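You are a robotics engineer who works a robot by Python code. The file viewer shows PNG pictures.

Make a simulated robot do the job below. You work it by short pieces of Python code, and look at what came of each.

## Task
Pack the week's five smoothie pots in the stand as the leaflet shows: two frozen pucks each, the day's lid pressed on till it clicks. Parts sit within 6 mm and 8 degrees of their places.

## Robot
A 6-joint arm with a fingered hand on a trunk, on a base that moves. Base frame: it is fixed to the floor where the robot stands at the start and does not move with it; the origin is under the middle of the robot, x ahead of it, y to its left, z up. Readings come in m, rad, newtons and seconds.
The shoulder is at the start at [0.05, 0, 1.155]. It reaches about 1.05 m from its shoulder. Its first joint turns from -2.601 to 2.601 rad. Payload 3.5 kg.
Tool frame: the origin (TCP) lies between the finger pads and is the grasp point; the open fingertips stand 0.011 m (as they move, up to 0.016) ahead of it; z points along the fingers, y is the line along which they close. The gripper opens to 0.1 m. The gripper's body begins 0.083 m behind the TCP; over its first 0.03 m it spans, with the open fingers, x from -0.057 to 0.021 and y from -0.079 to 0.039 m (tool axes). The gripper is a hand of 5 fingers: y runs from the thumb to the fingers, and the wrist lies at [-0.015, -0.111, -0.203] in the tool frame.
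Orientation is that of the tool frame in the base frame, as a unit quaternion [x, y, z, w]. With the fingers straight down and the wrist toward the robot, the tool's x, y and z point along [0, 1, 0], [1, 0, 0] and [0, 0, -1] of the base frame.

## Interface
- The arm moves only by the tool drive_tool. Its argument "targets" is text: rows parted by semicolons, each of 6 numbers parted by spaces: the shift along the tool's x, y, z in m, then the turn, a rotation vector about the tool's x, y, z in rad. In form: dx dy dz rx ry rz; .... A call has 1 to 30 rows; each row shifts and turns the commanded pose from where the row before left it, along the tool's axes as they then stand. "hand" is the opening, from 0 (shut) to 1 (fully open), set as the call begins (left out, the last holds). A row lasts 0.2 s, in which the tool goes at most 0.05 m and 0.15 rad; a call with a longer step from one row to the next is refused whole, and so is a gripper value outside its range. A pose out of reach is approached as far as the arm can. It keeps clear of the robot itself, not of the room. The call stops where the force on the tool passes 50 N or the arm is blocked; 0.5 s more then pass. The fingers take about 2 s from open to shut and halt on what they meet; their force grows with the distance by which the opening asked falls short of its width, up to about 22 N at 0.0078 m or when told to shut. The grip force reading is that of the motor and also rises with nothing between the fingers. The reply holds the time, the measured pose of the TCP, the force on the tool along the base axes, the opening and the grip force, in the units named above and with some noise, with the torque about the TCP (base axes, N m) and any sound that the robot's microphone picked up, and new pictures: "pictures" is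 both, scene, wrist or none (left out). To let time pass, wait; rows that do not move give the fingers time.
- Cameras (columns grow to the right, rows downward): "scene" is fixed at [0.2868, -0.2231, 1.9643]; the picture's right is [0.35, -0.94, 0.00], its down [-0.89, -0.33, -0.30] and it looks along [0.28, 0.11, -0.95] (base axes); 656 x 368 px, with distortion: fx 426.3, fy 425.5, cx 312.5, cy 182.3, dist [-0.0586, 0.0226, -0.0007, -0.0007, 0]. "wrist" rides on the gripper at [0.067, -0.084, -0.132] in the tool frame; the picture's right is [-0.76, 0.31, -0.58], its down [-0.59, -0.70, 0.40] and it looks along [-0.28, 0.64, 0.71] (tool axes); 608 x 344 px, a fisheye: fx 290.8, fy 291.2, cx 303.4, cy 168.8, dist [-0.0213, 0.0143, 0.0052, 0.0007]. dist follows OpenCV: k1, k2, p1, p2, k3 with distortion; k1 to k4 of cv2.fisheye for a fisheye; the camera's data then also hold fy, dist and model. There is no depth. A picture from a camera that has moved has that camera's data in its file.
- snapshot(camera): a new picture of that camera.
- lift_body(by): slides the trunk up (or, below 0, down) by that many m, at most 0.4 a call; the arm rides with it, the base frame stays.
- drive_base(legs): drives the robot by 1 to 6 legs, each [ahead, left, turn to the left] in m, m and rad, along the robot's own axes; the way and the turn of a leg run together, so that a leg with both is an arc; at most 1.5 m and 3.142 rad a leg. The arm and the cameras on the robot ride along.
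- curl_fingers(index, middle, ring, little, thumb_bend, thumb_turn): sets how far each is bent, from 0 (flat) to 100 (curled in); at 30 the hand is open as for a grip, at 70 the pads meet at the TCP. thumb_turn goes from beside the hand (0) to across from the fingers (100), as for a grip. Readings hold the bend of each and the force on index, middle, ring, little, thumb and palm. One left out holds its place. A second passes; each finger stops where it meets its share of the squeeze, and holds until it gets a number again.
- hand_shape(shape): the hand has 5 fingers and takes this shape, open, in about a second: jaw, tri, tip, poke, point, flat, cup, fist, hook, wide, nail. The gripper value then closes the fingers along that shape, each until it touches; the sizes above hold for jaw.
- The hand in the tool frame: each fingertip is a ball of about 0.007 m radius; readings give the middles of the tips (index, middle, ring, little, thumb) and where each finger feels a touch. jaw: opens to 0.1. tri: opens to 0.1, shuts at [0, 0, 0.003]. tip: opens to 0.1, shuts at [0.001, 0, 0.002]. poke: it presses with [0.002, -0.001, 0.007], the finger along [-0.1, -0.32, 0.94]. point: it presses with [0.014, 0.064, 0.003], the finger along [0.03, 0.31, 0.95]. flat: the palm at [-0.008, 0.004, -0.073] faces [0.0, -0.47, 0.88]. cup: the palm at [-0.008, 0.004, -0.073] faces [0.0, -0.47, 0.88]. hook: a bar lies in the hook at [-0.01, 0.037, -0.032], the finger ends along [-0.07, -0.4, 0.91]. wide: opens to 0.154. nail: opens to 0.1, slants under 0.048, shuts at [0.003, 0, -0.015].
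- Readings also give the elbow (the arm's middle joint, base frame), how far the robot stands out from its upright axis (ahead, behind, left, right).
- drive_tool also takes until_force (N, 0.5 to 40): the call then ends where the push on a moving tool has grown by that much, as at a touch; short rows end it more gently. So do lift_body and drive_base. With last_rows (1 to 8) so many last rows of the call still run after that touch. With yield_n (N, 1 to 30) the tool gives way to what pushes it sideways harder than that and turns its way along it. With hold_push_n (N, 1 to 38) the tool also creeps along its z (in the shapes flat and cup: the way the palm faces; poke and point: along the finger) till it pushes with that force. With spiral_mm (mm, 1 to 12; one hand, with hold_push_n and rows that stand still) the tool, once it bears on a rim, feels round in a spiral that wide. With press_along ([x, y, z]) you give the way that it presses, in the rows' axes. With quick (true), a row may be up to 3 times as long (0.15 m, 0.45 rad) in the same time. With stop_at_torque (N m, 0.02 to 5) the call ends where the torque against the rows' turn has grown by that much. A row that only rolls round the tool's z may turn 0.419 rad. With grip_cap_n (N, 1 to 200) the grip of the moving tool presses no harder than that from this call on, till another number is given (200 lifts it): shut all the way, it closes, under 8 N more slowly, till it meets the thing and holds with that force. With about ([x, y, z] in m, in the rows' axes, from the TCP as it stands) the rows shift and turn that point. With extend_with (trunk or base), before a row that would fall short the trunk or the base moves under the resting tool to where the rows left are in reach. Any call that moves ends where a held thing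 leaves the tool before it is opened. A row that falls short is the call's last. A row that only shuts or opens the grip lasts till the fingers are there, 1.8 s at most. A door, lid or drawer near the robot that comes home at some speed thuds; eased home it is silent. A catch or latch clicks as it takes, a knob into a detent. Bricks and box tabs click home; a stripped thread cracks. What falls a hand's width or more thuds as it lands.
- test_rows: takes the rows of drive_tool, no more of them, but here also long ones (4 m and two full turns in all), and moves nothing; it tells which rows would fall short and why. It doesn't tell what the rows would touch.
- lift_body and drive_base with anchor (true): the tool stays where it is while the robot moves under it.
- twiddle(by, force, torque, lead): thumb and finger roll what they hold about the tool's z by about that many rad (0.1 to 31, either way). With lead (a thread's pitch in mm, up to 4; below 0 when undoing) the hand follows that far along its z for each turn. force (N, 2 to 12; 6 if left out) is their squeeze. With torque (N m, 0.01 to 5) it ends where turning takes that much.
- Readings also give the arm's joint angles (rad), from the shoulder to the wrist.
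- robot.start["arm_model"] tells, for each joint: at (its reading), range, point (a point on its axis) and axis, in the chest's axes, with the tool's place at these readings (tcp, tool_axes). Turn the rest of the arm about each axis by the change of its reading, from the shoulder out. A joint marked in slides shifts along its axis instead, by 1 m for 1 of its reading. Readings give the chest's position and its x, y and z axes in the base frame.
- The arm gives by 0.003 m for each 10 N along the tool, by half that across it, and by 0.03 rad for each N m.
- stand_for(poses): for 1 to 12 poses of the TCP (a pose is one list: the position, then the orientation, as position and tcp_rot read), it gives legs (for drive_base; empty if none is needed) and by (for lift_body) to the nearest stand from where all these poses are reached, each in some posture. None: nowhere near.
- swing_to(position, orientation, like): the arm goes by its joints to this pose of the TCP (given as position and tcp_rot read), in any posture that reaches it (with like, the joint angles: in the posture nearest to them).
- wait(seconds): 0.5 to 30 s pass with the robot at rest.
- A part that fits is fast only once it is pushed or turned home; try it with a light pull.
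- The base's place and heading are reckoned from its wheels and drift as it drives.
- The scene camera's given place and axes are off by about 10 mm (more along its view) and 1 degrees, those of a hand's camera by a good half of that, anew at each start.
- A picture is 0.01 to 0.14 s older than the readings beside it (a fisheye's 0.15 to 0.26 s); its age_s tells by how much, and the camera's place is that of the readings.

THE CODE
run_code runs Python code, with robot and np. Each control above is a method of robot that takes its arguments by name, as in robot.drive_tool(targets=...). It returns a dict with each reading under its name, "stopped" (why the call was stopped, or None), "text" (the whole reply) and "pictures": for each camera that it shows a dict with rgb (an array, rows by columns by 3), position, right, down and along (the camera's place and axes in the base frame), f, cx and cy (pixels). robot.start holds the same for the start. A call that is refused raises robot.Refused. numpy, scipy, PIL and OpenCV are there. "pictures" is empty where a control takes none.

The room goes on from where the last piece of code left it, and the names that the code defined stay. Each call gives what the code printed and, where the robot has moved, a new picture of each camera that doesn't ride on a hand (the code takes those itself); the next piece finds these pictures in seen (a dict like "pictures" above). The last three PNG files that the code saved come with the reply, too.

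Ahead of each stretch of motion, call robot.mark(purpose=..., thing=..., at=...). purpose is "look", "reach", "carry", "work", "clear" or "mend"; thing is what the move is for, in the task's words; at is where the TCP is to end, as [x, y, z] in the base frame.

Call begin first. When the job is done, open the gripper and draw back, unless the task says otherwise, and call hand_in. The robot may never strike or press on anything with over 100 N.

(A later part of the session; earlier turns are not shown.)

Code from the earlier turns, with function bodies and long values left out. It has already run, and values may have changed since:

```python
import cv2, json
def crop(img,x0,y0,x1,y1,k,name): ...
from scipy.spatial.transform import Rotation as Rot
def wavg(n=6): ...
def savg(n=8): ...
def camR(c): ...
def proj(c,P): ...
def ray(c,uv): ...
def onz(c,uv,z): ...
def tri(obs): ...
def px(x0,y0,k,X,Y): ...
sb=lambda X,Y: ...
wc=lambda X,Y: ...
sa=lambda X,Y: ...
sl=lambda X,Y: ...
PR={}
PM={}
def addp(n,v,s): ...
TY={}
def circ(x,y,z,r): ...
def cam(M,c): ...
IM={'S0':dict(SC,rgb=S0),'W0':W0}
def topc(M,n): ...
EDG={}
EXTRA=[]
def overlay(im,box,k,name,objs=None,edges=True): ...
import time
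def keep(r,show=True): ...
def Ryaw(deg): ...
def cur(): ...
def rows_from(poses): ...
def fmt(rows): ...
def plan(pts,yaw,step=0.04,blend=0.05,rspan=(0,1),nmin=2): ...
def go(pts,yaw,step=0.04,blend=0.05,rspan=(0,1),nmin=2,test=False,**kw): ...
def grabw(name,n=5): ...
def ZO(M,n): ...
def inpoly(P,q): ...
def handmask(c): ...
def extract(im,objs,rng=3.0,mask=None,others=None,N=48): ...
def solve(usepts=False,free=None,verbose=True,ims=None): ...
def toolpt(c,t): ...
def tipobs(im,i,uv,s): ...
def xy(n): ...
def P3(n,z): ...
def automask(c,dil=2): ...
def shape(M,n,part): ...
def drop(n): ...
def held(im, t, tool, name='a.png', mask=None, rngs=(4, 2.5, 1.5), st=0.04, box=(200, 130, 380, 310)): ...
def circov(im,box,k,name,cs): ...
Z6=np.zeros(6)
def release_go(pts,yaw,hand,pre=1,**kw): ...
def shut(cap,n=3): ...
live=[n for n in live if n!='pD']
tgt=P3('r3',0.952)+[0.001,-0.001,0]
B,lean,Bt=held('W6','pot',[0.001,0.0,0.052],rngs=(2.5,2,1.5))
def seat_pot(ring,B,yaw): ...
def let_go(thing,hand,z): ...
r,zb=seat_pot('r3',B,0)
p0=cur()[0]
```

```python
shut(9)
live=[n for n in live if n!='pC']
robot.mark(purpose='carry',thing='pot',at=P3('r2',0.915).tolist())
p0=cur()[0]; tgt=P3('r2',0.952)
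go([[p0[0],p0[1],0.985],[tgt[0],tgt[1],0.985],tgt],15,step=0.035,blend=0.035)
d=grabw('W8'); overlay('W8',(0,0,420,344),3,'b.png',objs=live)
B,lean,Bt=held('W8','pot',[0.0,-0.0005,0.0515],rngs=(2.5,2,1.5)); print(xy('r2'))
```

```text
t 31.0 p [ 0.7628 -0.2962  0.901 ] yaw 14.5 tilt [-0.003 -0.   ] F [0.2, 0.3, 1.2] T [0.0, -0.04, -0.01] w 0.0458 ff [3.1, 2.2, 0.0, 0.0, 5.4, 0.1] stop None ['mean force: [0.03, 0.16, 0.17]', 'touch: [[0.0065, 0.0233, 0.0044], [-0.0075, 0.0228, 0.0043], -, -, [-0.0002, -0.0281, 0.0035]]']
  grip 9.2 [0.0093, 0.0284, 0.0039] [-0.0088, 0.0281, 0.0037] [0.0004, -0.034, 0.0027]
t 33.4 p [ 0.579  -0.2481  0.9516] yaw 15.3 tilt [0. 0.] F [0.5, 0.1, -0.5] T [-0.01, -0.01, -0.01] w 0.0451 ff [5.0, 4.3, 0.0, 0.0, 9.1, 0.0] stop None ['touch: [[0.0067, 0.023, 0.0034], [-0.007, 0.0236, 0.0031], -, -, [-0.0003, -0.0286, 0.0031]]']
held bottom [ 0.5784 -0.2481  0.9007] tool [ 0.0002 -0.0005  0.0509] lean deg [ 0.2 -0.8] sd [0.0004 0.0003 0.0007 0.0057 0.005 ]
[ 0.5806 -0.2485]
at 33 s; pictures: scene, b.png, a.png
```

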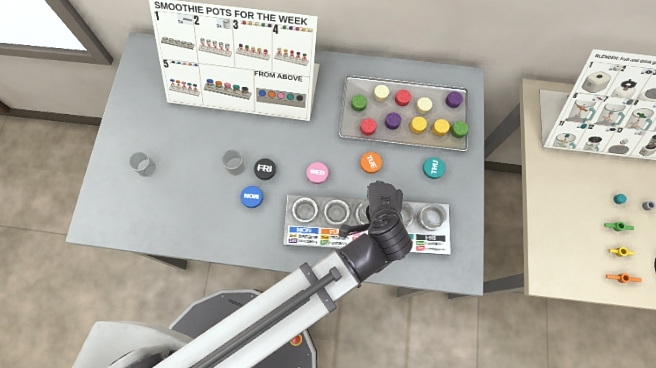

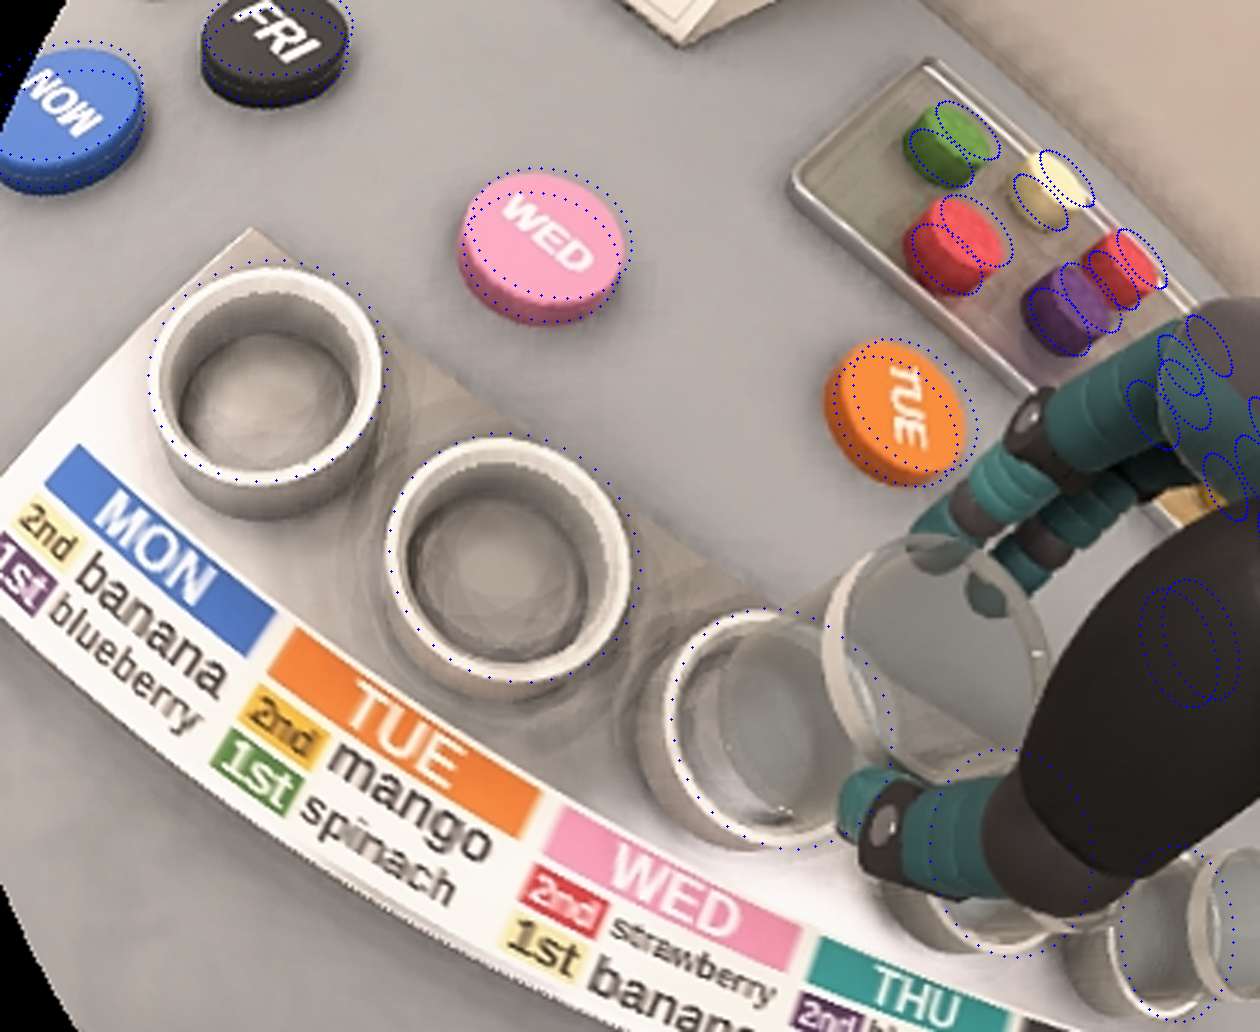

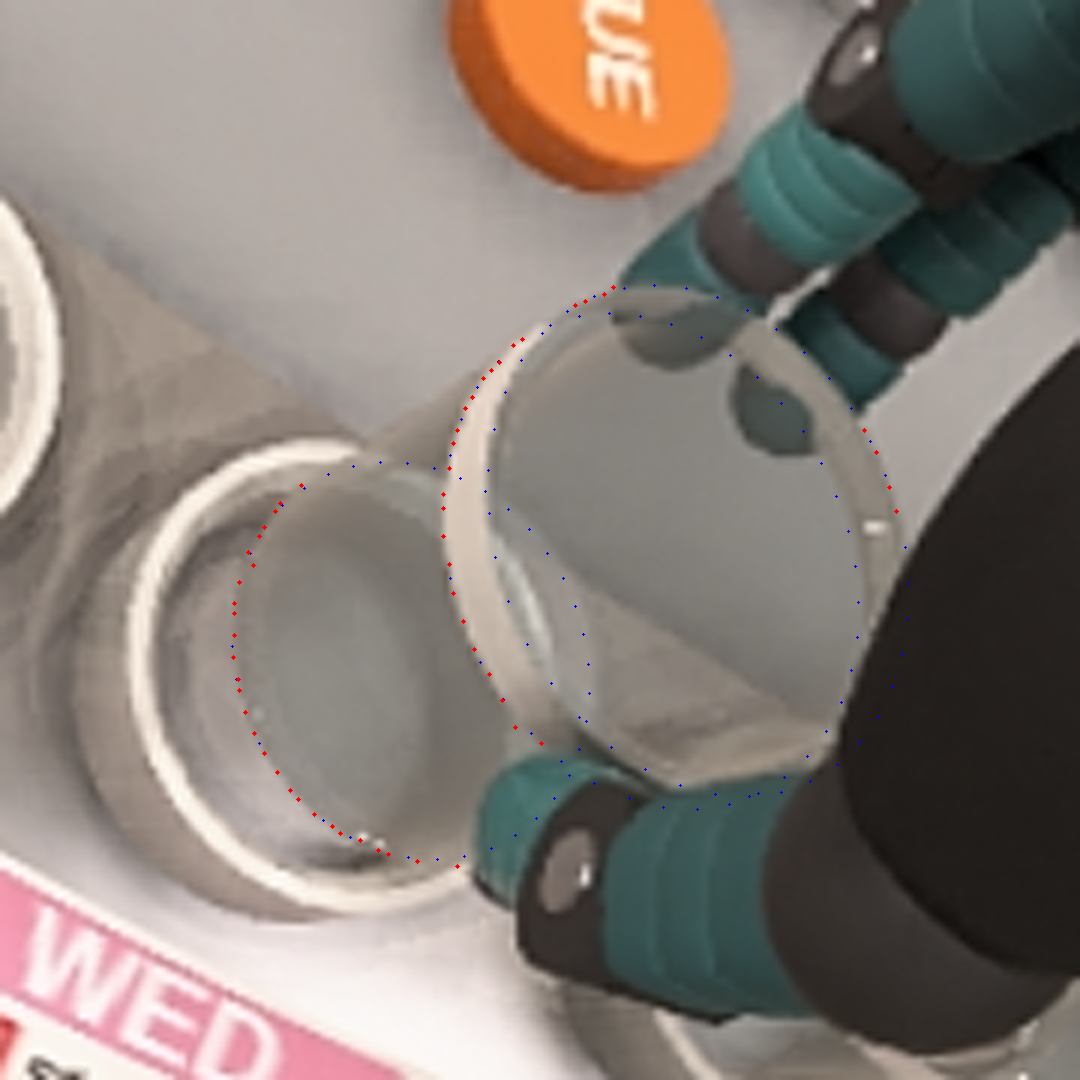

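```python
def addim(im):
    IM[im]['name']=im
    for i in range(3):
        if f'{im}_r{i}' not in PM: addp(f'{im}_r{i}',0,.004); addp(f'{im}_p{i}',0,.0008)
def imp(im): return [f'{im}_{a}{i}' for a in 'rp' for i in range(3)]
def cam(M,c):
    k='w' if c['model']=='fisheye' else 's'
    if '_R' not in c: c['_R']=camR(c)
    R=c['_R']; pos=np.array(c['position'],float)
    pos=pos+R@np.array([M[k+f'p{i}'] for i in range(3)])
    R=R@cv2.Rodrigues(np.array([M[k+f'r{i}'] for i in range(3)]))[0]
    n=c.get('name')
    if n:
        if '_w' not in c: c['_w']=toolpt(c,[-0.015,-0.111,-0.203])
        Z=cv2.Rodrigues(np.array([M[f'{n}_r{i}'] for i in range(3)]))[0]
        pos=Z@(pos-c['_w'])+c['_w']+np.array([M[f'{n}_p{i}'] for i in range(3)]); R=Z@R
    if c.get('stand'):
        s=c['stand']; Z=cv2.Rodrigues(np.array([0,0,M[s+'_a']]))[0]; o=np.array([0.7,-0.3,0])
        pos=Z@(pos-o)+o+np.array([M[s+'_x'],M[s+'_y'],0]); R=Z@R
    d={q:c[q] for q in ('f','fy','cx','cy','dist','model')}
    d.update(position=pos,right=R[:,0],down=R[:,1],along=R[:,2],_R=R); return d
_camR=camR
def camR(c): return c['_R'] if '_R' in c else _camR(c)
def truept(c,t):
    # tool point in the model's world, through the picture's own correction
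    P=toolpt(c,t); n=c.get('name'); M=PM
    if n:
        w=toolpt(c,[-0.015,-0.111,-0.203]); P=Rot.from_rotvec([M[f'{n}_r{i}'] for i in range(3)]).apply(P-w)+w+np.array([M[f'{n}_p{i}'] for i in range(3)])
    if c.get('stand'):
        s=c['stand']; o=np.array([0.7,-0.3,0]); P=Rot.from_rotvec([0,0,M[s+'_a']]).apply(P-o)+o+np.array([M[s+'_x'],M[s+'_y'],0])
    return P
def tipobs(im,i,uv,s):
    def f(M,C):
        c=dict(IM[im]); c['stand']=None; c['name']=None
        return (proj(cam(M,c),toolpt(c,c['read']['fingertips'][i]))[0]-uv)/s
    return f
EXTRA[:]=[tipobs('W0',0,px(250,110,5,397,212),1.5),tipobs('W0',1,px(250,110,5,467,289),1.5),tipobs('W0',2,px(250,110,5,563,340),1.5),
 tipobs('W1',0,px(255,125,6,399,212),1.5),tipobs('W1',1,px(255,125,6,502,301),1.5),tipobs('W1',4,px(255,125,6,159,1007),3)]
def solve(free=None,verbose=True,ims=None,iters=5):
    # Gauss-Newton with per-block numeric derivatives
    names=[n for n in PM if free is None or n in free]; ix={n:i for i,n in enumerate(names)}
    keys=[k for k in EDG if (ims is None or k[0] in ims)]
    dims={'ring':['ringR','ringH'],'lid':['lidR','lidH'],'puck':['puckR','puckH','trayH'],'pot':['potR','potH','potRb','bandH']}
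    def camdeps(im):
        c=IM[im]; k='w' if c['model']=='fisheye' else 's'
        d=[k+a+str(i) for a in 'pr' for i in range(3)]
        if c.get('name'): d+=imp(im)
        if c.get('stand'): d+=[c['stand']+s for s in('_x','_y','_a')]
        return [q for q in d if q in ix]
    def bname(im,n): return 'wbias' if im[0]=='W' else ('sbiasr' if TY[n] in('ring','pot') else 'sbias')
    for it in range(iters):
        H=np.diag([1/PR[n][1]**2 for n in names]); g=np.array([(PM[n]-PR[n][0])/PR[n][1]**2 for n in names]); cost=0;cnt=0
        CC={}
        for k in keys:
            im,n,part=k; q,nn=EDG[k]
            if im not in CC: CC[im]=(cam(PM,IM[im]),{d:cam({**PM,d:PM[d]+1e-5},IM[im]) for d in camdeps(im)})
            C,Cd=CC[im]; od=[d for d in [n+s for s in 'xyzab']+dims[TY[n]]+['zt','floorH','lidZ'] if d in ix]
            if not Cd and not od: continue
            S=shape(PM,n,part); j=(nn@proj(C,S).T).argmax(1); f0=(proj(C,S[j])*nn).sum(1); bn=bname(im,n)
            sg=0.35 if TY[n]!='pot' else 0.5; e=(f0+PM[bn]-(nn*q).sum(1))/sg
            J=[((proj(Cd[d],S[j])*nn).sum(1)-f0)/1e-5/sg for d in Cd]; I=[ix[d] for d in Cd]
            for d in od:
                v=PM[d]; PM[d]=v+1e-5; J.append(((proj(C,shape(PM,n,part)[j])*nn).sum(1)-f0)/1e-5/sg); PM[d]=v; I.append(ix[d])
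            if bn in ix: J.append(np.ones(len(e))/sg); I.append(ix[bn])
            J=np.array(J).T; w=1/(1+e*e/2)*min(1,10/len(e))
            H[np.ix_(I,I)]+=J.T@(J*w[:,None]); g[I]+=J.T@(w*e); cost+=np.log1p(e*e/2).sum(); cnt+=len(e)
        if free is None or 'wp0' in ix:
            wd=[d for d in names if d[:2] in('wp','wr')]; I=[ix[d] for d in wd]
            for f in EXTRA:
                e=f(PM,None); J=np.array([(f({**PM,d:PM[d]+1e-5},None)-e)/1e-5 for d in wd]).T
                H[np.ix_(I,I)]+=J.T@J; g[I]+=J.T@e
        dx=-np.linalg.solve(H,g)
        for n,v in zip(names,dx): PM[n]+=float(v)
    SD=dict(zip(names,np.sqrt(np.diag(np.linalg.inv(H)))))
    if verbose: print('cost/pt',round(cost/max(cnt,1),3),cnt,' '.join(f'{n}={PM[n]*1000:.1f}({SD[n]*1000:.1f})' for n in names if not(n[:-1] in TY) and (free is not None or n[0]!='W')))
    return SD
def localize(im,objs,rngs=(3.5,2,1.5),mask=None,extra=[],others=None,verbose=True):
    addim(im); m=automask(IM[im]) if mask is None else mask
    for i,rng in enumerate(rngs):
        extract(im,objs,rng,mask=m,others=others); solve(free=imp(im)+extra,ims=[im],verbose=verbose and i==len(rngs)-1)
def heldmask(im,t,tool):
    c=IM[im]; m=automask(c); B=truept(c,tool); R,Hh=PM[t+'R']+.003,PM[t+'H']
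    P=proj(cam(PM,c),np.r_[circ(*B[:2],B[2]-.002,R),circ(*B[:2],B[2]+Hh+.002,R)])
    cv2.fillConvexPoly(m,cv2.convexHull(P.astype(np.int32)),1); return m
def held(im,t,tool,name='a.png',mask=None,rngs=(2.5,2,1.5),st=0.04,box=(200,130,380,310),sz=.002):
    n='FRIh' if t=='blacklid' else 'hh'; t='lid' if t=='blacklid' else t
    c=IM[im]; drop(n); TY[n]=t; P=truept(c,tool)
    addp(n+'x',P[0],.004); addp(n+'y',P[1],.004); addp(n+'z',P[2],sz); addp(n+'a',0,st); addp(n+'b',0,st)
    m=automask(c) if mask is None else mask; m0=c.get('mask')
    for rng in rngs:
        extract(im,[n],rng,mask=m,N=72); SD=solve(free=[n+s for s in 'xyzab'],verbose=False,ims=[im])
    c['mask']=m0
    if name: overlay(im,box,6,name,objs=[n])
    B=np.array([PM[n+s] for s in 'xyz']); lean=np.array([PM[n+'a'],PM[n+'b']]); r=c['read']
    Bt=Rot.from_quat(r['tcp_rot']).inv().apply(B-truept(c,[0,0,0]))
    print('held bottom',B,'tool',Bt,'lean deg',np.degrees(lean).round(1),'sd',np.array([SD[n+s] for s in 'xyzab']))
    drop(n); return B,lean,Bt
t0=time.time()
base=[n for n in TY if TY[n]!='pot']
for im in ('W0','W1','W2'): addim(im)
for im,objs,hd in (('W3',['pC','pD'],1),('W4',['pC','pD'],1),('W5',['pC','pD'],0),('W6',['pC'],1),('W7',['pC'],0),('W8',['pB'],1)):
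    ob=[n for n in base if not(n=='r4' and im>'W4') and not(n=='r3' and im>'W6')]+objs
    localize(im,ob,mask=heldmask(im,'pot',[0.001,0,0.052]) if hd else None)
solve()
for im in IM:
    if im[0]=='W': print(im,np.array([PM[q] for q in imp(im)])*1000,'tcp shift',(truept(IM[im],[0,0,0])-toolpt(IM[im],[0,0,0]))*1000)
B,lean,Bt=held('W8','pot',[0.0,-0.0005,0.0515]); print(xy('r2'),time.time()-t0)
overlay('W8',(0,0,420,344),3,'b.png',objs=live)
```

```text
cost/pt 0.19 560 W3_r0=-0.6(0.9) W3_p0=-0.0(0.2) W3_r1=-0.1(0.6) W3_p1=0.4(0.3) W3_r2=-0.5(0.3) W3_p2=-0.2(0.3)
cost/pt 0.186 444 W4_r0=0.1(1.0) W4_p0=-0.9(0.2) W4_r1=-0.3(0.7) W4_p1=0.9(0.3) W4_r2=0.3(0.3) W4_p2=0.5(0.3)
cost/pt 0.296 352 W5_r0=1.4(1.0) W5_p0=-1.0(0.2) W5_r1=-0.0(0.8) W5_p1=0.0(0.3) W5_r2=0.6(0.6) W5_p2=0.2(0.3)
cost/pt 0.232 607 W6_r0=-1.2(0.8) W6_p0=-1.8(0.2) W6_r1=-0.8(0.6) W6_p1=0.3(0.3) W6_r2=-1.2(0.3) W6_p2=2.0(0.3)
cost/pt 0.285 360 W7_r0=-0.6(1.0) W7_p0=-0.0(0.2) W7_r1=0.6(1.0) W7_p1=-0.9(0.3) W7_r2=1.7(0.6) W7_p2=1.4(0.3)
cost/pt 0.23 467 W8_r0=-0.4(0.9) W8_p0=-1.1(0.2) W8_r1=-2.4(0.6) W8_p1=-1.0(0.3) W8_r2=-2.7(0.4) W8_p2=4.3(0.3)
cost/pt 0.154 5685 sp0=0.4(2.7) sr0=4.1(2.6) wp0=-4.9(0.6) wr0=-2.3(1.9) sp1=0.6(3.1) sr1=-15.3(2.3) wp1=0.4(0.6) wr1=-5.6(1.6) sp2=17.6(2.6) sr2=-5.0(2.1) wp2=-4.8(2.1) wr2=-0.1(2.0) zt=848.0(1.7) ringR=32.1(0.1) ringH=36.8(0.3) lidR=29.1(0.1) lidH=13.3(0.2) puckR=20.8(0.1) puckH=23.0(0.2) potR=26.0(0.1) potH=57.7(0.3) potRb=25.4(0.1) trayH=4.3(0.3) bandH=7.5(0.3) sbias=-80.1(36.8) sbiasr=63.6(43.8) wbias=-15.6(43.0)
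W0 [ 0.6433  1.3081  0.7333  0.3005  0.2871 -0.5487] tcp shift [ 0.0241  0.4991 -0.6845]
W1 [ 0.1368  2.0211  0.0441  1.2086 -0.2806 -0.4616] tcp shift [ 0.7978 -0.248  -0.684 ]
W2 [-1.2001  0.0599 -0.6729 -0.7779 -0.0879 -0.0967] tcp shift [-0.7798 -0.4063 -0.1215]
W3 [-0.2093  0.1533 -0.2414  0.4292  0.2817 -1.206 ] tcp shift [ 0.4015  0.2125 -1.2259]
W4 [ 0.7959  0.2037  0.4055 -0.6249  0.7084 -0.5682] tcp shift [-0.6722  0.915  -0.5792]
W5 [ 0.1786  0.938   0.6072  0.0714 -0.13   -0.5699] tcp shift [-0.1282 -0.0262 -0.6717]
W6 [-0.2275 -1.0883 -0.6734 -1.4355  0.2036  0.669 ] tcp shift [-1.2049  0.0823  0.7872]
W7 [-0.5462  0.8433  0.4861  1.1216 -0.5533  0.0397] tcp shift [ 0.9295 -0.6143 -0.0703]
W8 [-0.2657 -2.6077 -2.0947 -0.3173 -0.5604  2.8297] tcp shift [ 0.303  -0.831   3.0879]
held bottom [ 0.5792 -0.2492  0.9032] tool [-0.0002 -0.0002  0.0515] lean deg [-0.1 -0.8] sd [0.0004 0.0002 0.0007 0.0056 0.0046]
[ 0.5806 -0.2481] 9.934497117996216
at 33 s; pictures: a.png, b.png
```

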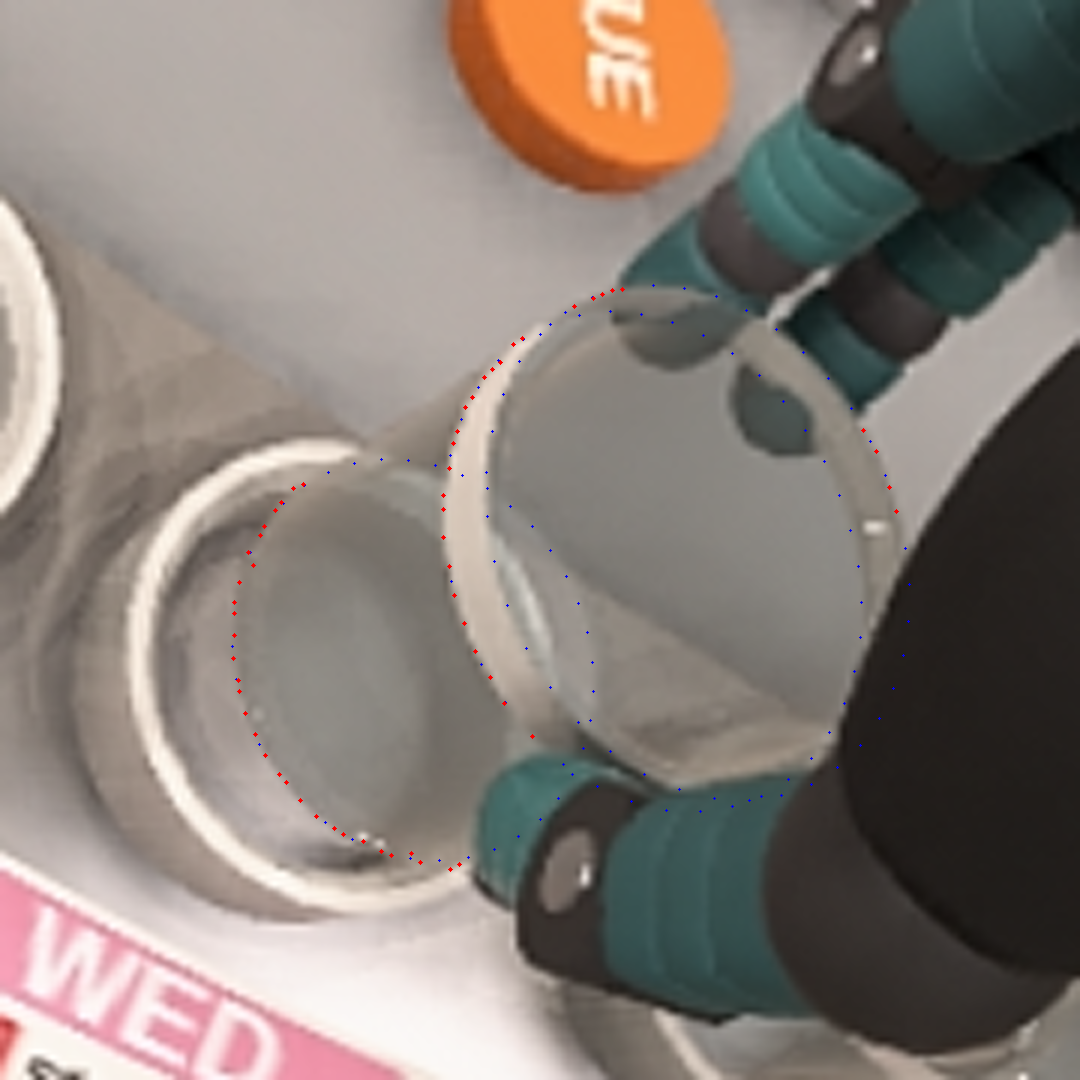

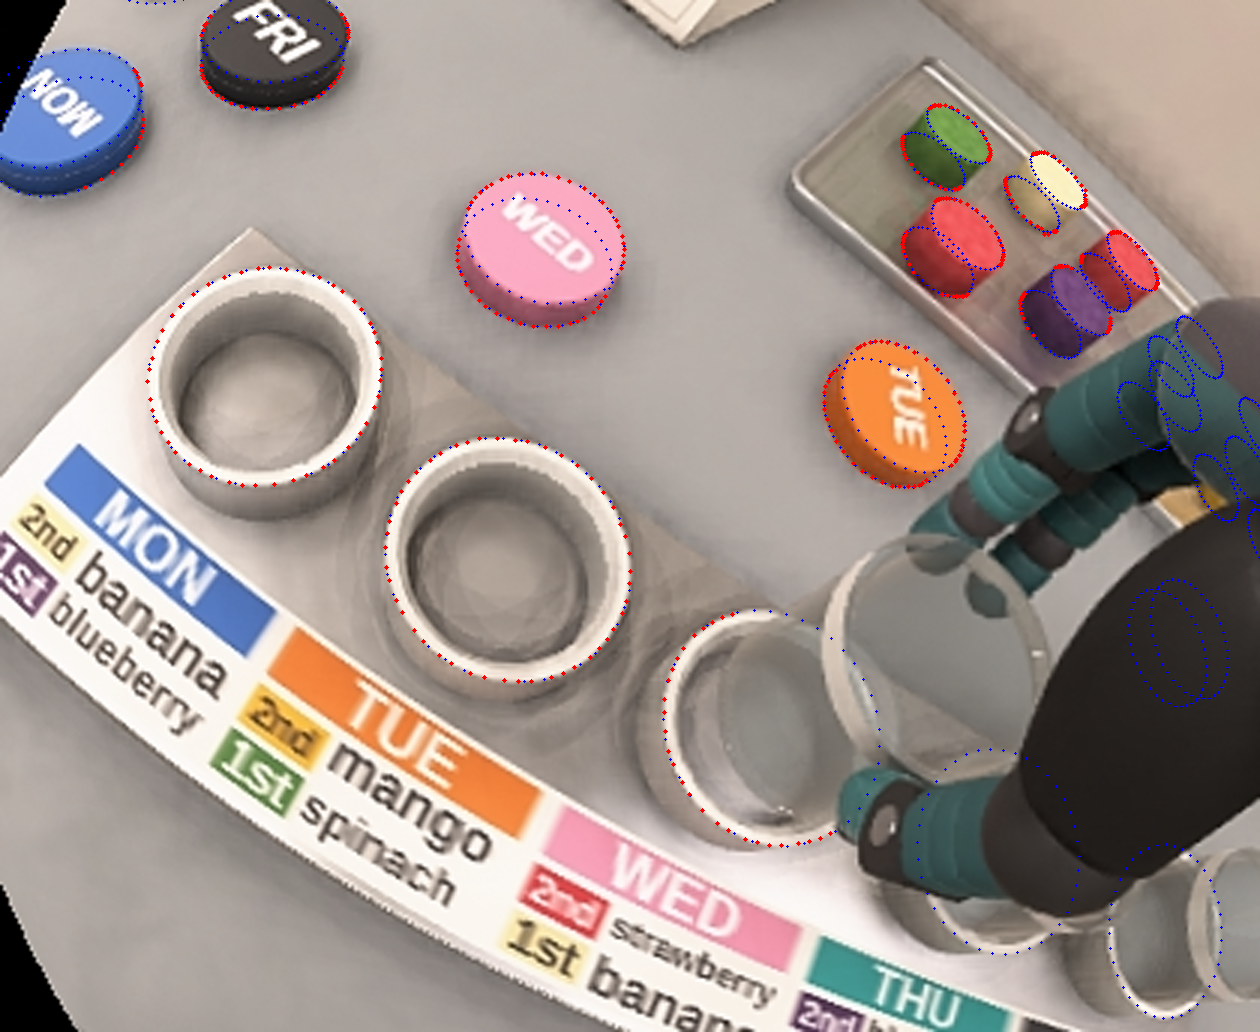

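```python
for n in PR:
    if n[0]=='W' and n.endswith('_p2'): PR[n]=(0,.002)
def addim(im):
    IM[im]['name']=im
    for i in range(3):
        if f'{im}_r{i}' not in PM: addp(f'{im}_r{i}',0,.003); addp(f'{im}_p{i}',0,.001 if i<2 else .0018)
def go(pts,yaw,step=0.04,blend=0.05,rspan=(0,1),nmin=2,test=False,post=0,**kw):
    rows=rows_from(plan(pts,yaw,step,blend,rspan,nmin))+[Z6]*post
    if test: print(robot.test_rows(targets=fmt(rows))['text']); return
    return keep(robot.drive_tool(targets=fmt(rows),**kw))
def seat_pot(ring,B,Bt,yaw):
    p0=cur()[0]; t=p0[:2]+xy(ring)-B[:2]; zf=0.864+Bt[2]
    r=go([[t[0],t[1],p0[2]-0.010],[t[0],t[1],zf-0.006]],yaw,step=0.005,blend=0.005,until_force=3)
    print('  bottom z',r['position'][2]-Bt[2]); return r,r['position'][2]-Bt[2]
def wristd(P,yaw,sh=None):
    sh=np.array([0.051,0,1.155]) if sh is None else sh
    return np.linalg.norm(np.array(P)+Ryaw(yaw)@[-0.015,-0.111,-0.203]-sh)
for n in ('pB','r1','pA','r0'): print(n,xy(n),[(y,round(wristd(P3(n,0.91),y),3)) for y in (-45,-30,15,30,45,55,65,75,90)])
r,zb=seat_pot('r2',B,Bt,15)
assert zb<0.868
let_go('pot',0.72,0.96)
```

```text
pB [0.5867 0.1352] [(-45, np.float64(0.492)), (-30, np.float64(0.469)), (15, np.float64(0.444)), (30, np.float64(0.454)), (45, np.float64(0.472)), (55, np.float64(0.487)), (65, np.float64(0.505)), (75, np.float64(0.524)), (90, np.float64(0.553))]
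r1 [ 0.5563 -0.17  ] [(-45, np.float64(0.431)), (-30, np.float64(0.423)), (15, np.float64(0.457)), (30, np.float64(0.482)), (45, np.float64(0.51)), (55, np.float64(0.53)), (65, np.float64(0.549)), (75, np.float64(0.567)), (90, np.float64(0.593))]
pA [0.4936 0.3662] [(-45, np.float64(0.561)), (-30, np.float64(0.533)), (15, np.float64(0.47)), (30, np.float64(0.464)), (45, np.float64(0.468)), (55, np.float64(0.475)), (65, np.float64(0.486)), (75, np.float64(0.5)), (90, np.float64(0.526))]
r0 [ 0.532  -0.0919] [(-45, np.float64(0.395)), (-30, np.float64(0.383)), (15, np.float64(0.403)), (30, np.float64(0.426)), (45, np.float64(0.453)), (55, np.float64(0.472)), (65, np.float64(0.492)), (75, np.float64(0.511)), (90, np.float64(0.538))]
t 36.0 p [ 0.5806 -0.2482  0.9157] yaw 15.3 tilt [0. 0.] F [-0.3, 0.5, 0.6] T [0.0, -0.02, -0.02] w 0.0449 ff [5.2, 4.9, 0.0, 0.0, 9.9, 0.0] stop stopped in row 11: the force on the tool changed by as much as was asked; the commanded pose now lies on the row's line, as far along as the tool got ['touch: [[0.0066, 0.0229, 0.0033], [-0.0062, 0.0225, 0.0027], -, -, [0.0005, -0.0279, 0.0032]]', "stopped in row 11: the force on the tool changed by as much as was asked; the commanded pose now lies on the row's line, as far along as the tool got"]
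  bottom z 0.86420889216892
t 37.5 p [ 0.5806 -0.2482  0.9155] yaw 15.3 tilt [0. 0.] F [0.0, 0.3, 0.3] T [0.01, -0.03, 0.01] w 0.072 ff [0.0, 0.0, 0.0, 0.1, 0.0, 0.0] stop None ['mean force: [0.03, -0.12, 0.3]']
at 38 s; pictures: scene
```

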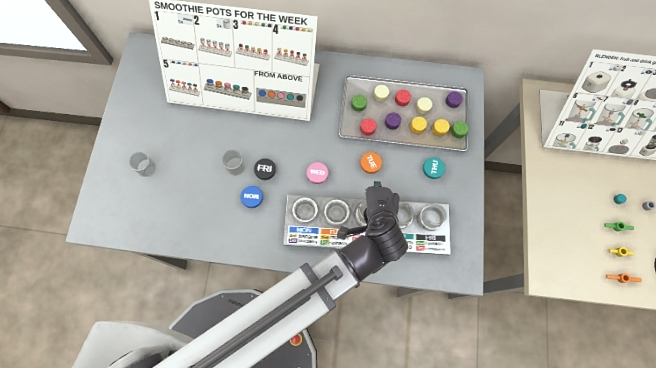

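```python
p0=cur()[0]
path=[[p0[0],p0[1],0.98],[0.62,-0.06,0.99],P3('pB',0.98),P3('pB',0.902)]
go(path,65,step=0.04,blend=0.04,rspan=(0.08,0.75),test=True)
print(min(wristd(P,np.degrees(np.arctan2(R[1,1],R[0,1]))) for P,R in plan(path,65,0.04,0.04,(0.08,0.75))))
robot.mark(purpose='reach',thing='pot',at=P3('pB',0.902).tolist())
go(path[:-1]+[P3('pB',0.935)],65,step=0.04,blend=0.04,rspan=(0.08,0.78),post=1)
d=grabw('W9'); overlay('W9',(0,0,608,344),2,'a.png',objs=live)
```

```text
every row is in reach
fingertips at the last pose, as now bent (base frame): [[0.598, 0.177, 0.898], [0.615, 0.169, 0.897], [0.602, 0.109, 0.944], [0.611, 0.106, 0.951], [0.57, 0.094, 0.898]]
0.5032336750976105
t 41.4 p [0.5881 0.1343 0.9339] yaw 64.8 tilt [0.004 0.001] F [0.0, 0.1, 0.0] T [0.01, 0.0, 0.02] w 0.072 ff [0.1, 0.1, 0.1, 0.0, 0.0, 0.0] stop None []
at 41 s; pictures: scene, a.png
```

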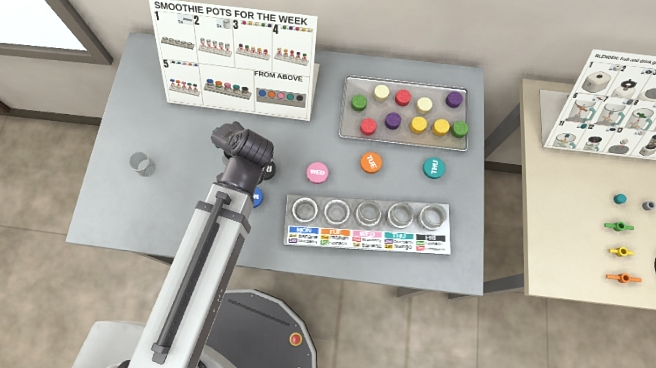

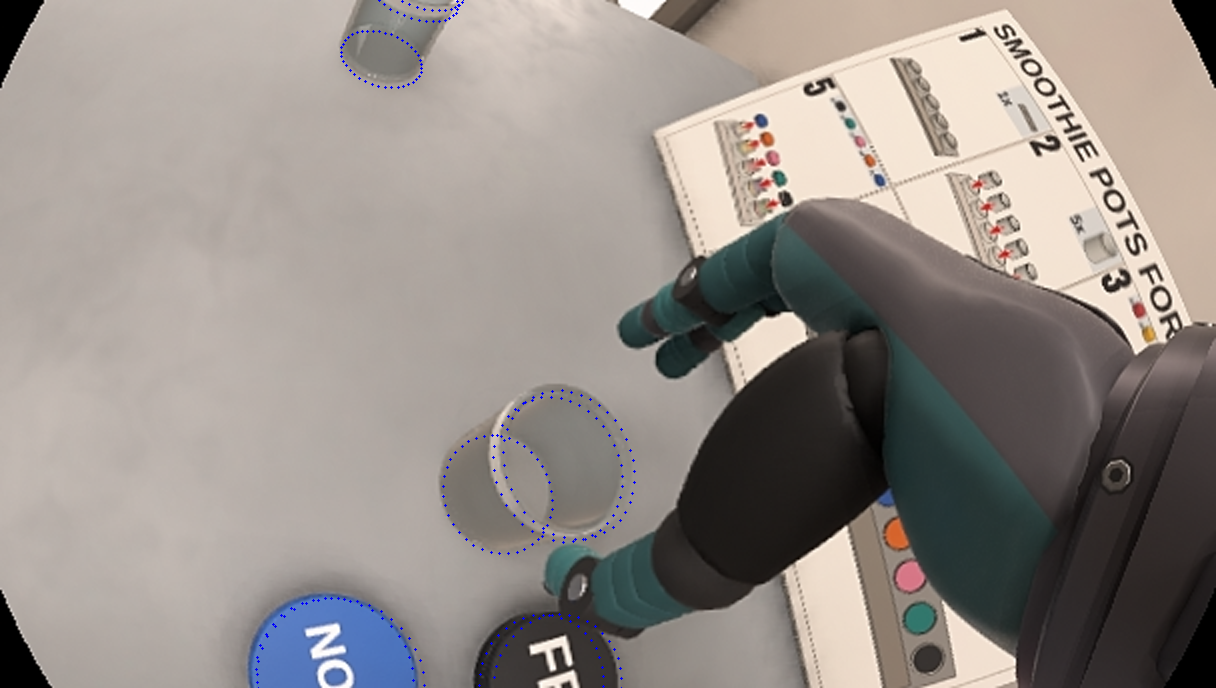

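```python
localize('W9',['pA','pB','MON','FRI'],extra=['pAx','pAy','pBx','pBy'])
solve(); extract('W9',['pA','pB','MON','FRI'],1.5); solve()
for im in IM:
    if im[0]=='W': print(im,np.array([PM[q] for q in imp(im)])*1000,'tcp shift',(truept(IM[im],[0,0,0])-toolpt(IM[im],[0,0,0]))*1000)
overlay('W9',(100,0,400,344),3,'c.png',objs=live)
sh=truept(IM['W9'],[0,0,0])-toolpt(IM['W9'],[0,0,0]); print(xy('pB'),xy('pA'),sh)
t=P3('pB',0.9015)-[sh[0],sh[1],0]
go([t],65,step=0.015)
shut(9)
live=[n for n in live if n!='pB']
robot.mark(purpose='carry',thing='pot',at=P3('r1',0.915).tolist())
p0=cur()[0]; tgt=P3('r1',0.952)
path=[[p0[0],p0[1],0.98],[tgt[0],tgt[1],0.98],tgt]
print(min(wristd(P,np.degrees(np.arctan2(R[1,1],R[0,1]))) for P,R in plan(path,55,0.035,0.035,(0.5,0.9))))
go(path,55,step=0.035,blend=0.035,rspan=(0.5,0.9),post=1)
d=grabw('Wa')
localize('Wa',['r0','r1','MON','FRI','WED','TUE'],mask=heldmask('Wa','pot',[0,0,0.052]))
overlay('Wa',(0,0,420,344),3,'b.png',objs=live)
B,lean,Bt=held('Wa','pot',[0.0,-0.0005,0.052]); print(xy('r1'))
```

```text
cost/pt 0.134 132 W9_r0=-1.9(2.1) W9_p0=1.7(0.6) W9_r1=-4.0(2.0) W9_p1=-0.6(0.6) W9_r2=-0.7(2.2) W9_p2=-1.0(0.4)
cost/pt 0.153 5817 sp0=0.5(2.4) sr0=4.0(2.6) wp0=-4.9(0.5) wr0=-1.1(1.7) sp1=1.4(3.0) sr1=-15.9(2.0) wp1=0.7(0.5) wr1=-6.2(1.5) sp2=16.4(2.0) sr2=-6.7(1.7) wp2=-5.6(1.6) wr2=-1.9(1.7) zt=848.7(1.7) ringR=32.0(0.1) ringH=36.8(0.3) lidR=29.1(0.1) lidH=13.3(0.2) puckR=20.8(0.1) puckH=23.0(0.2) potR=26.1(0.1) potH=57.6(0.3) potRb=25.5(0.1) trayH=4.3(0.3) bandH=7.4(0.3) sbias=-78.0(36.5) sbiasr=73.2(42.8) wbias=-12.5(42.7)
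cost/pt 0.153 5815 sp0=0.4(2.4) sr0=4.0(2.6) wp0=-4.9(0.5) wr0=-1.1(1.7) sp1=1.3(3.0) sr1=-15.9(2.0) wp1=0.7(0.5) wr1=-6.1(1.5) sp2=16.4(2.0) sr2=-6.7(1.7) wp2=-5.6(1.6) wr2=-1.9(1.7) zt=848.7(1.7) ringR=32.0(0.1) ringH=36.8(0.3) lidR=29.1(0.1) lidH=13.3(0.2) puckR=20.8(0.1) puckH=23.0(0.2) potR=26.1(0.1) potH=57.6(0.3) potRb=25.5(0.1) trayH=4.3(0.3) bandH=7.4(0.3) sbias=-77.8(36.5) sbiasr=73.2(42.8) wbias=-11.9(42.7)
W0 [ 1.0004  1.1536  0.292   0.2901 -0.0777 -0.5181] tcp shift [ 0.0517  0.1578 -0.6315]
W1 [ 0.6855  1.8226 -0.3194  1.2586 -0.2461 -0.4347] tcp shift [ 0.8937 -0.1425 -0.6267]
W2 [-0.6816  0.0126 -1.0253 -0.6914 -0.0471 -0.004 ] tcp shift [-0.6784 -0.2994 -0.0158]
W3 [ 0.6013 -0.0764 -0.444   0.3147  0.1092 -1.2266] tcp shift [ 0.3366  0.1824 -1.2095]
W4 [ 1.4469  0.065   0.1762 -0.6936  0.5907 -0.532 ] tcp shift [-0.7094  0.9044 -0.5181]
W5 [ 0.9505  0.6674  0.3661  0.1045 -0.0183 -0.5861] tcp shift [-0.0365  0.2152 -0.6456]
W6 [-0.0315 -0.6664 -0.8002 -1.5548  0.1337  0.9887] tcp shift [-1.4078  0.038   1.0626]
W7 [-0.1216  1.1217  0.4448  0.9431 -0.2401  0.2027] tcp shift [ 0.6961 -0.219   0.0821]
W8 [-1.7663 -1.0591 -2.0521 -0.3949 -0.0979  3.8273] tcp shift [-0.0908 -0.6684  3.8599]
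W9 [-0.934  -2.2895  1.1574  0.6555 -0.3672 -0.9543] tcp shift [ 0.9959 -0.5164 -0.9747]
[0.5852 0.1357] [0.4918 0.3662] [ 0.001  -0.0005 -0.001 ]
t 42.6 p [0.5841 0.1365 0.9012] yaw 64.8 tilt [-0.003 -0.003] F [0.1, -0.1, -0.2] T [-0.03, 0.02, -0.01] w 0.072 ff [0.0, 0.0, 0.0, 0.1, 0.0, 0.0] stop None []
t 45.1 p [0.5842 0.1363 0.9012] yaw 64.8 tilt [-0.003 -0.003] F [-0.6, -0.6, 0.4] T [0.0, -0.01, 0.0] w 0.0432 ff [4.8, 5.0, 0.0, 0.0, 9.7, 0.0] stop None ['mean force: [-0.05, -0.12, 0.17]', 'touch: [[0.0076, 0.0224, 0.0038], [-0.0069, 0.0225, 0.003], -, -, [0.0, -0.0284, 0.0024]]']
  grip 8.8 [0.0088, 0.027, 0.0039] [-0.0094, 0.0275, 0.0037] [0.0001, -0.0326, 0.0034]
0.49532143863172345
t 48.7 p [ 0.5562 -0.1707  0.9512] yaw 55.3 tilt [-0.001  0.003] F [-0.2, 0.0, -0.6] T [-0.05, 0.0, 0.0] w 0.0432 ff [4.7, 4.9, 0.0, 0.0, 9.5, 0.0] stop None ['touch: [[0.0073, 0.0221, 0.0036], [-0.0065, 0.0232, 0.0041], -, -, [0.0001, -0.0285, 0.0029]]']
cost/pt 0.075 196 Wa_r0=-0.9(1.4) Wa_p0=-0.0(0.4) Wa_r1=-1.2(1.5) Wa_p1=-0.4(0.3) Wa_r2=-0.6(0.8) Wa_p2=0.1(0.5)
held bottom [ 0.5568 -0.174   0.8996] tool [-0.0019 -0.002   0.0518] lean deg [-0.5  0.2] sd [0.0004 0.0002 0.0006 0.0044 0.0058]
[ 0.5551 -0.17  ]
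at 49 s; pictures: scene, c.png, b.png, a.png
```

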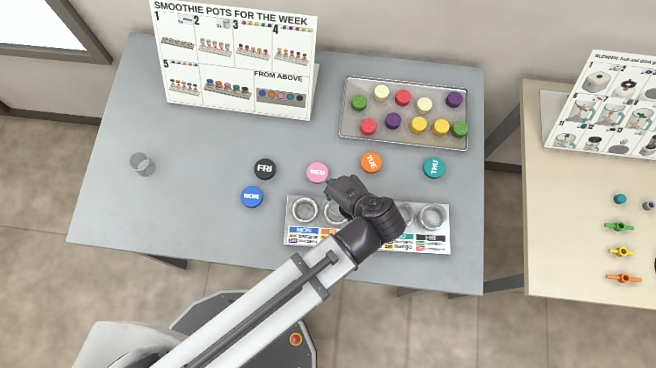

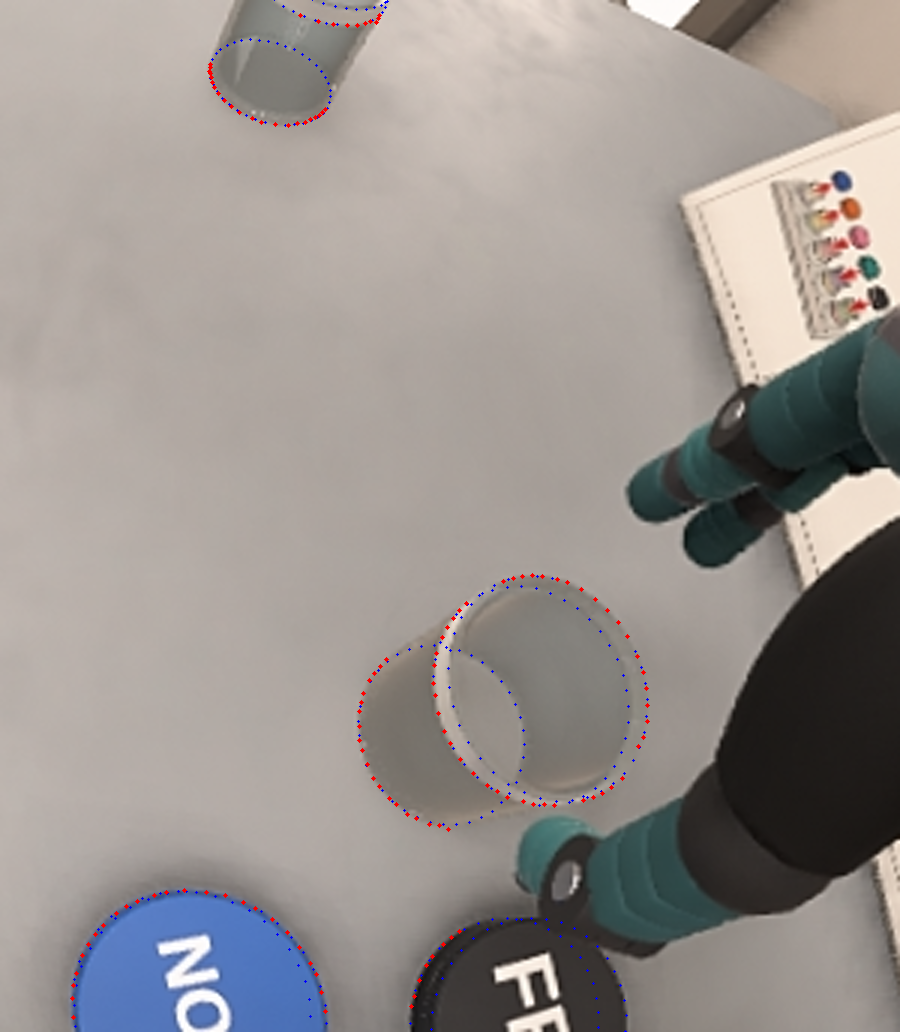

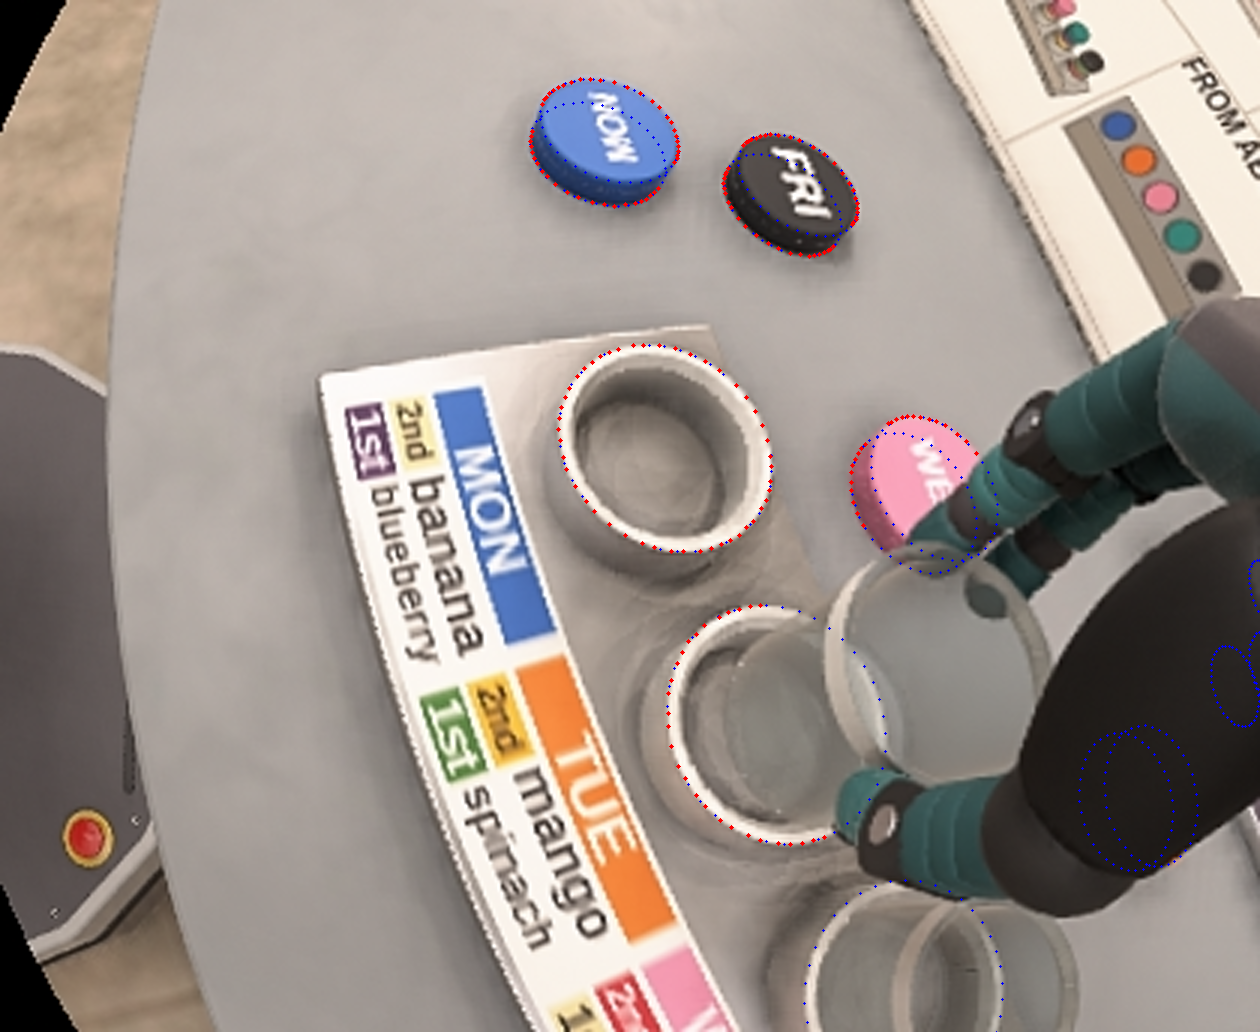

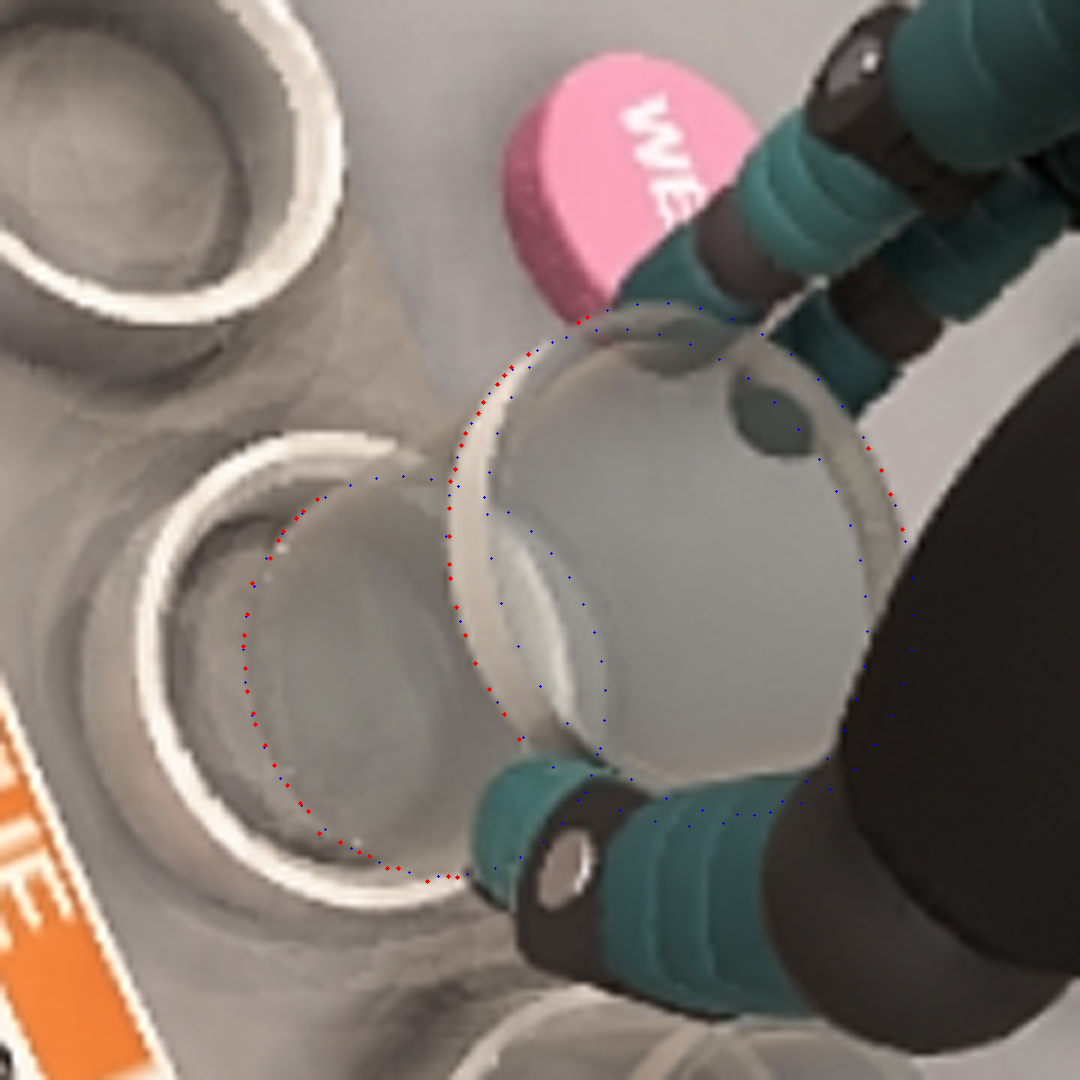

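```python
r,zb=seat_pot('r1',B,Bt,55)
assert zb<0.868
let_go('pot',0.72,0.96); p0=cur()[0]
path=[[p0[0],p0[1],0.98],[0.58,0.11,0.985],P3('pA',0.975),P3('pA',0.902)]
print(min(wristd(P,np.degrees(np.arctan2(R[1,1],R[0,1]))) for P,R in plan(path,78,0.045,0.05,(0.08,0.5))))
robot.mark(purpose='reach',thing='pot',at=P3('pA',0.902).tolist())
go(path,78,step=0.045,blend=0.05,rspan=(0.08,0.5))
d=grabw('Wb'); overlay('Wb',(0,0,608,344),2,'a.png',objs=live)
```

```text
t 50.6 p [ 0.554  -0.1671  0.9343] yaw 55.3 tilt [-0.001  0.003] F [0.1, -1.5, -0.5] T [-0.02, 0.05, 0.03] w 0.0428 ff [4.5, 4.8, 0.0, 0.1, 10.8, 0.1] stop stopped in row 7: the force on the tool changed by as much as was asked; the commanded pose now lies on the row's line, as far along as the tool got ['touch: [[0.0074, 0.0219, 0.0039], [-0.0066, 0.0234, 0.0036], -, -, [0.0002, -0.0276, 0.0031]]', "stopped in row 7: the force on the tool changed by as much as was asked; the commanded pose now lies on the row's line, as far along as the tool got"]
  bottom z 0.8825445789759336
Traceback (most recent call last):
  File "code22", line 3, in <module>
    assert zb<0.868
           ^^^^^^^^
AssertionError
at 51 s; pictures: scene
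```

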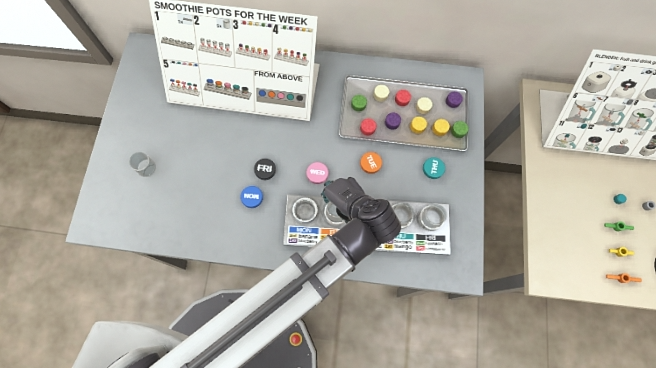

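```python
d=grabw('Wb')
localize('Wb',['r0','r1','MON','FRI','WED'],mask=heldmask('Wb','pot',[0,0,0.052]))
overlay('Wb',(180,130,380,330),6,'b.png',objs=live)
B,lean,Bt=held('Wb','pot',[-0.001,-0.0015,0.052]); print(xy('r1'),truept(d,[0,0,0]))
```

```text
cost/pt 0.108 180 Wb_r0=-0.8(1.3) Wb_p0=0.6(0.4) Wb_r1=-2.9(1.5) Wb_p1=-1.3(0.3) Wb_r2=-2.1(0.8) Wb_p2=-0.9(0.5)
held bottom [ 0.5521 -0.1706  0.8836] tool [ 0.0014 -0.0035  0.0498] lean deg [1.2 0.2] sd [0.0004 0.0002 0.0006 0.005  0.0082]
[ 0.5551 -0.17  ] [ 0.5554 -0.1687  0.9335]
at 51 s; pictures: b.png, a.png
```

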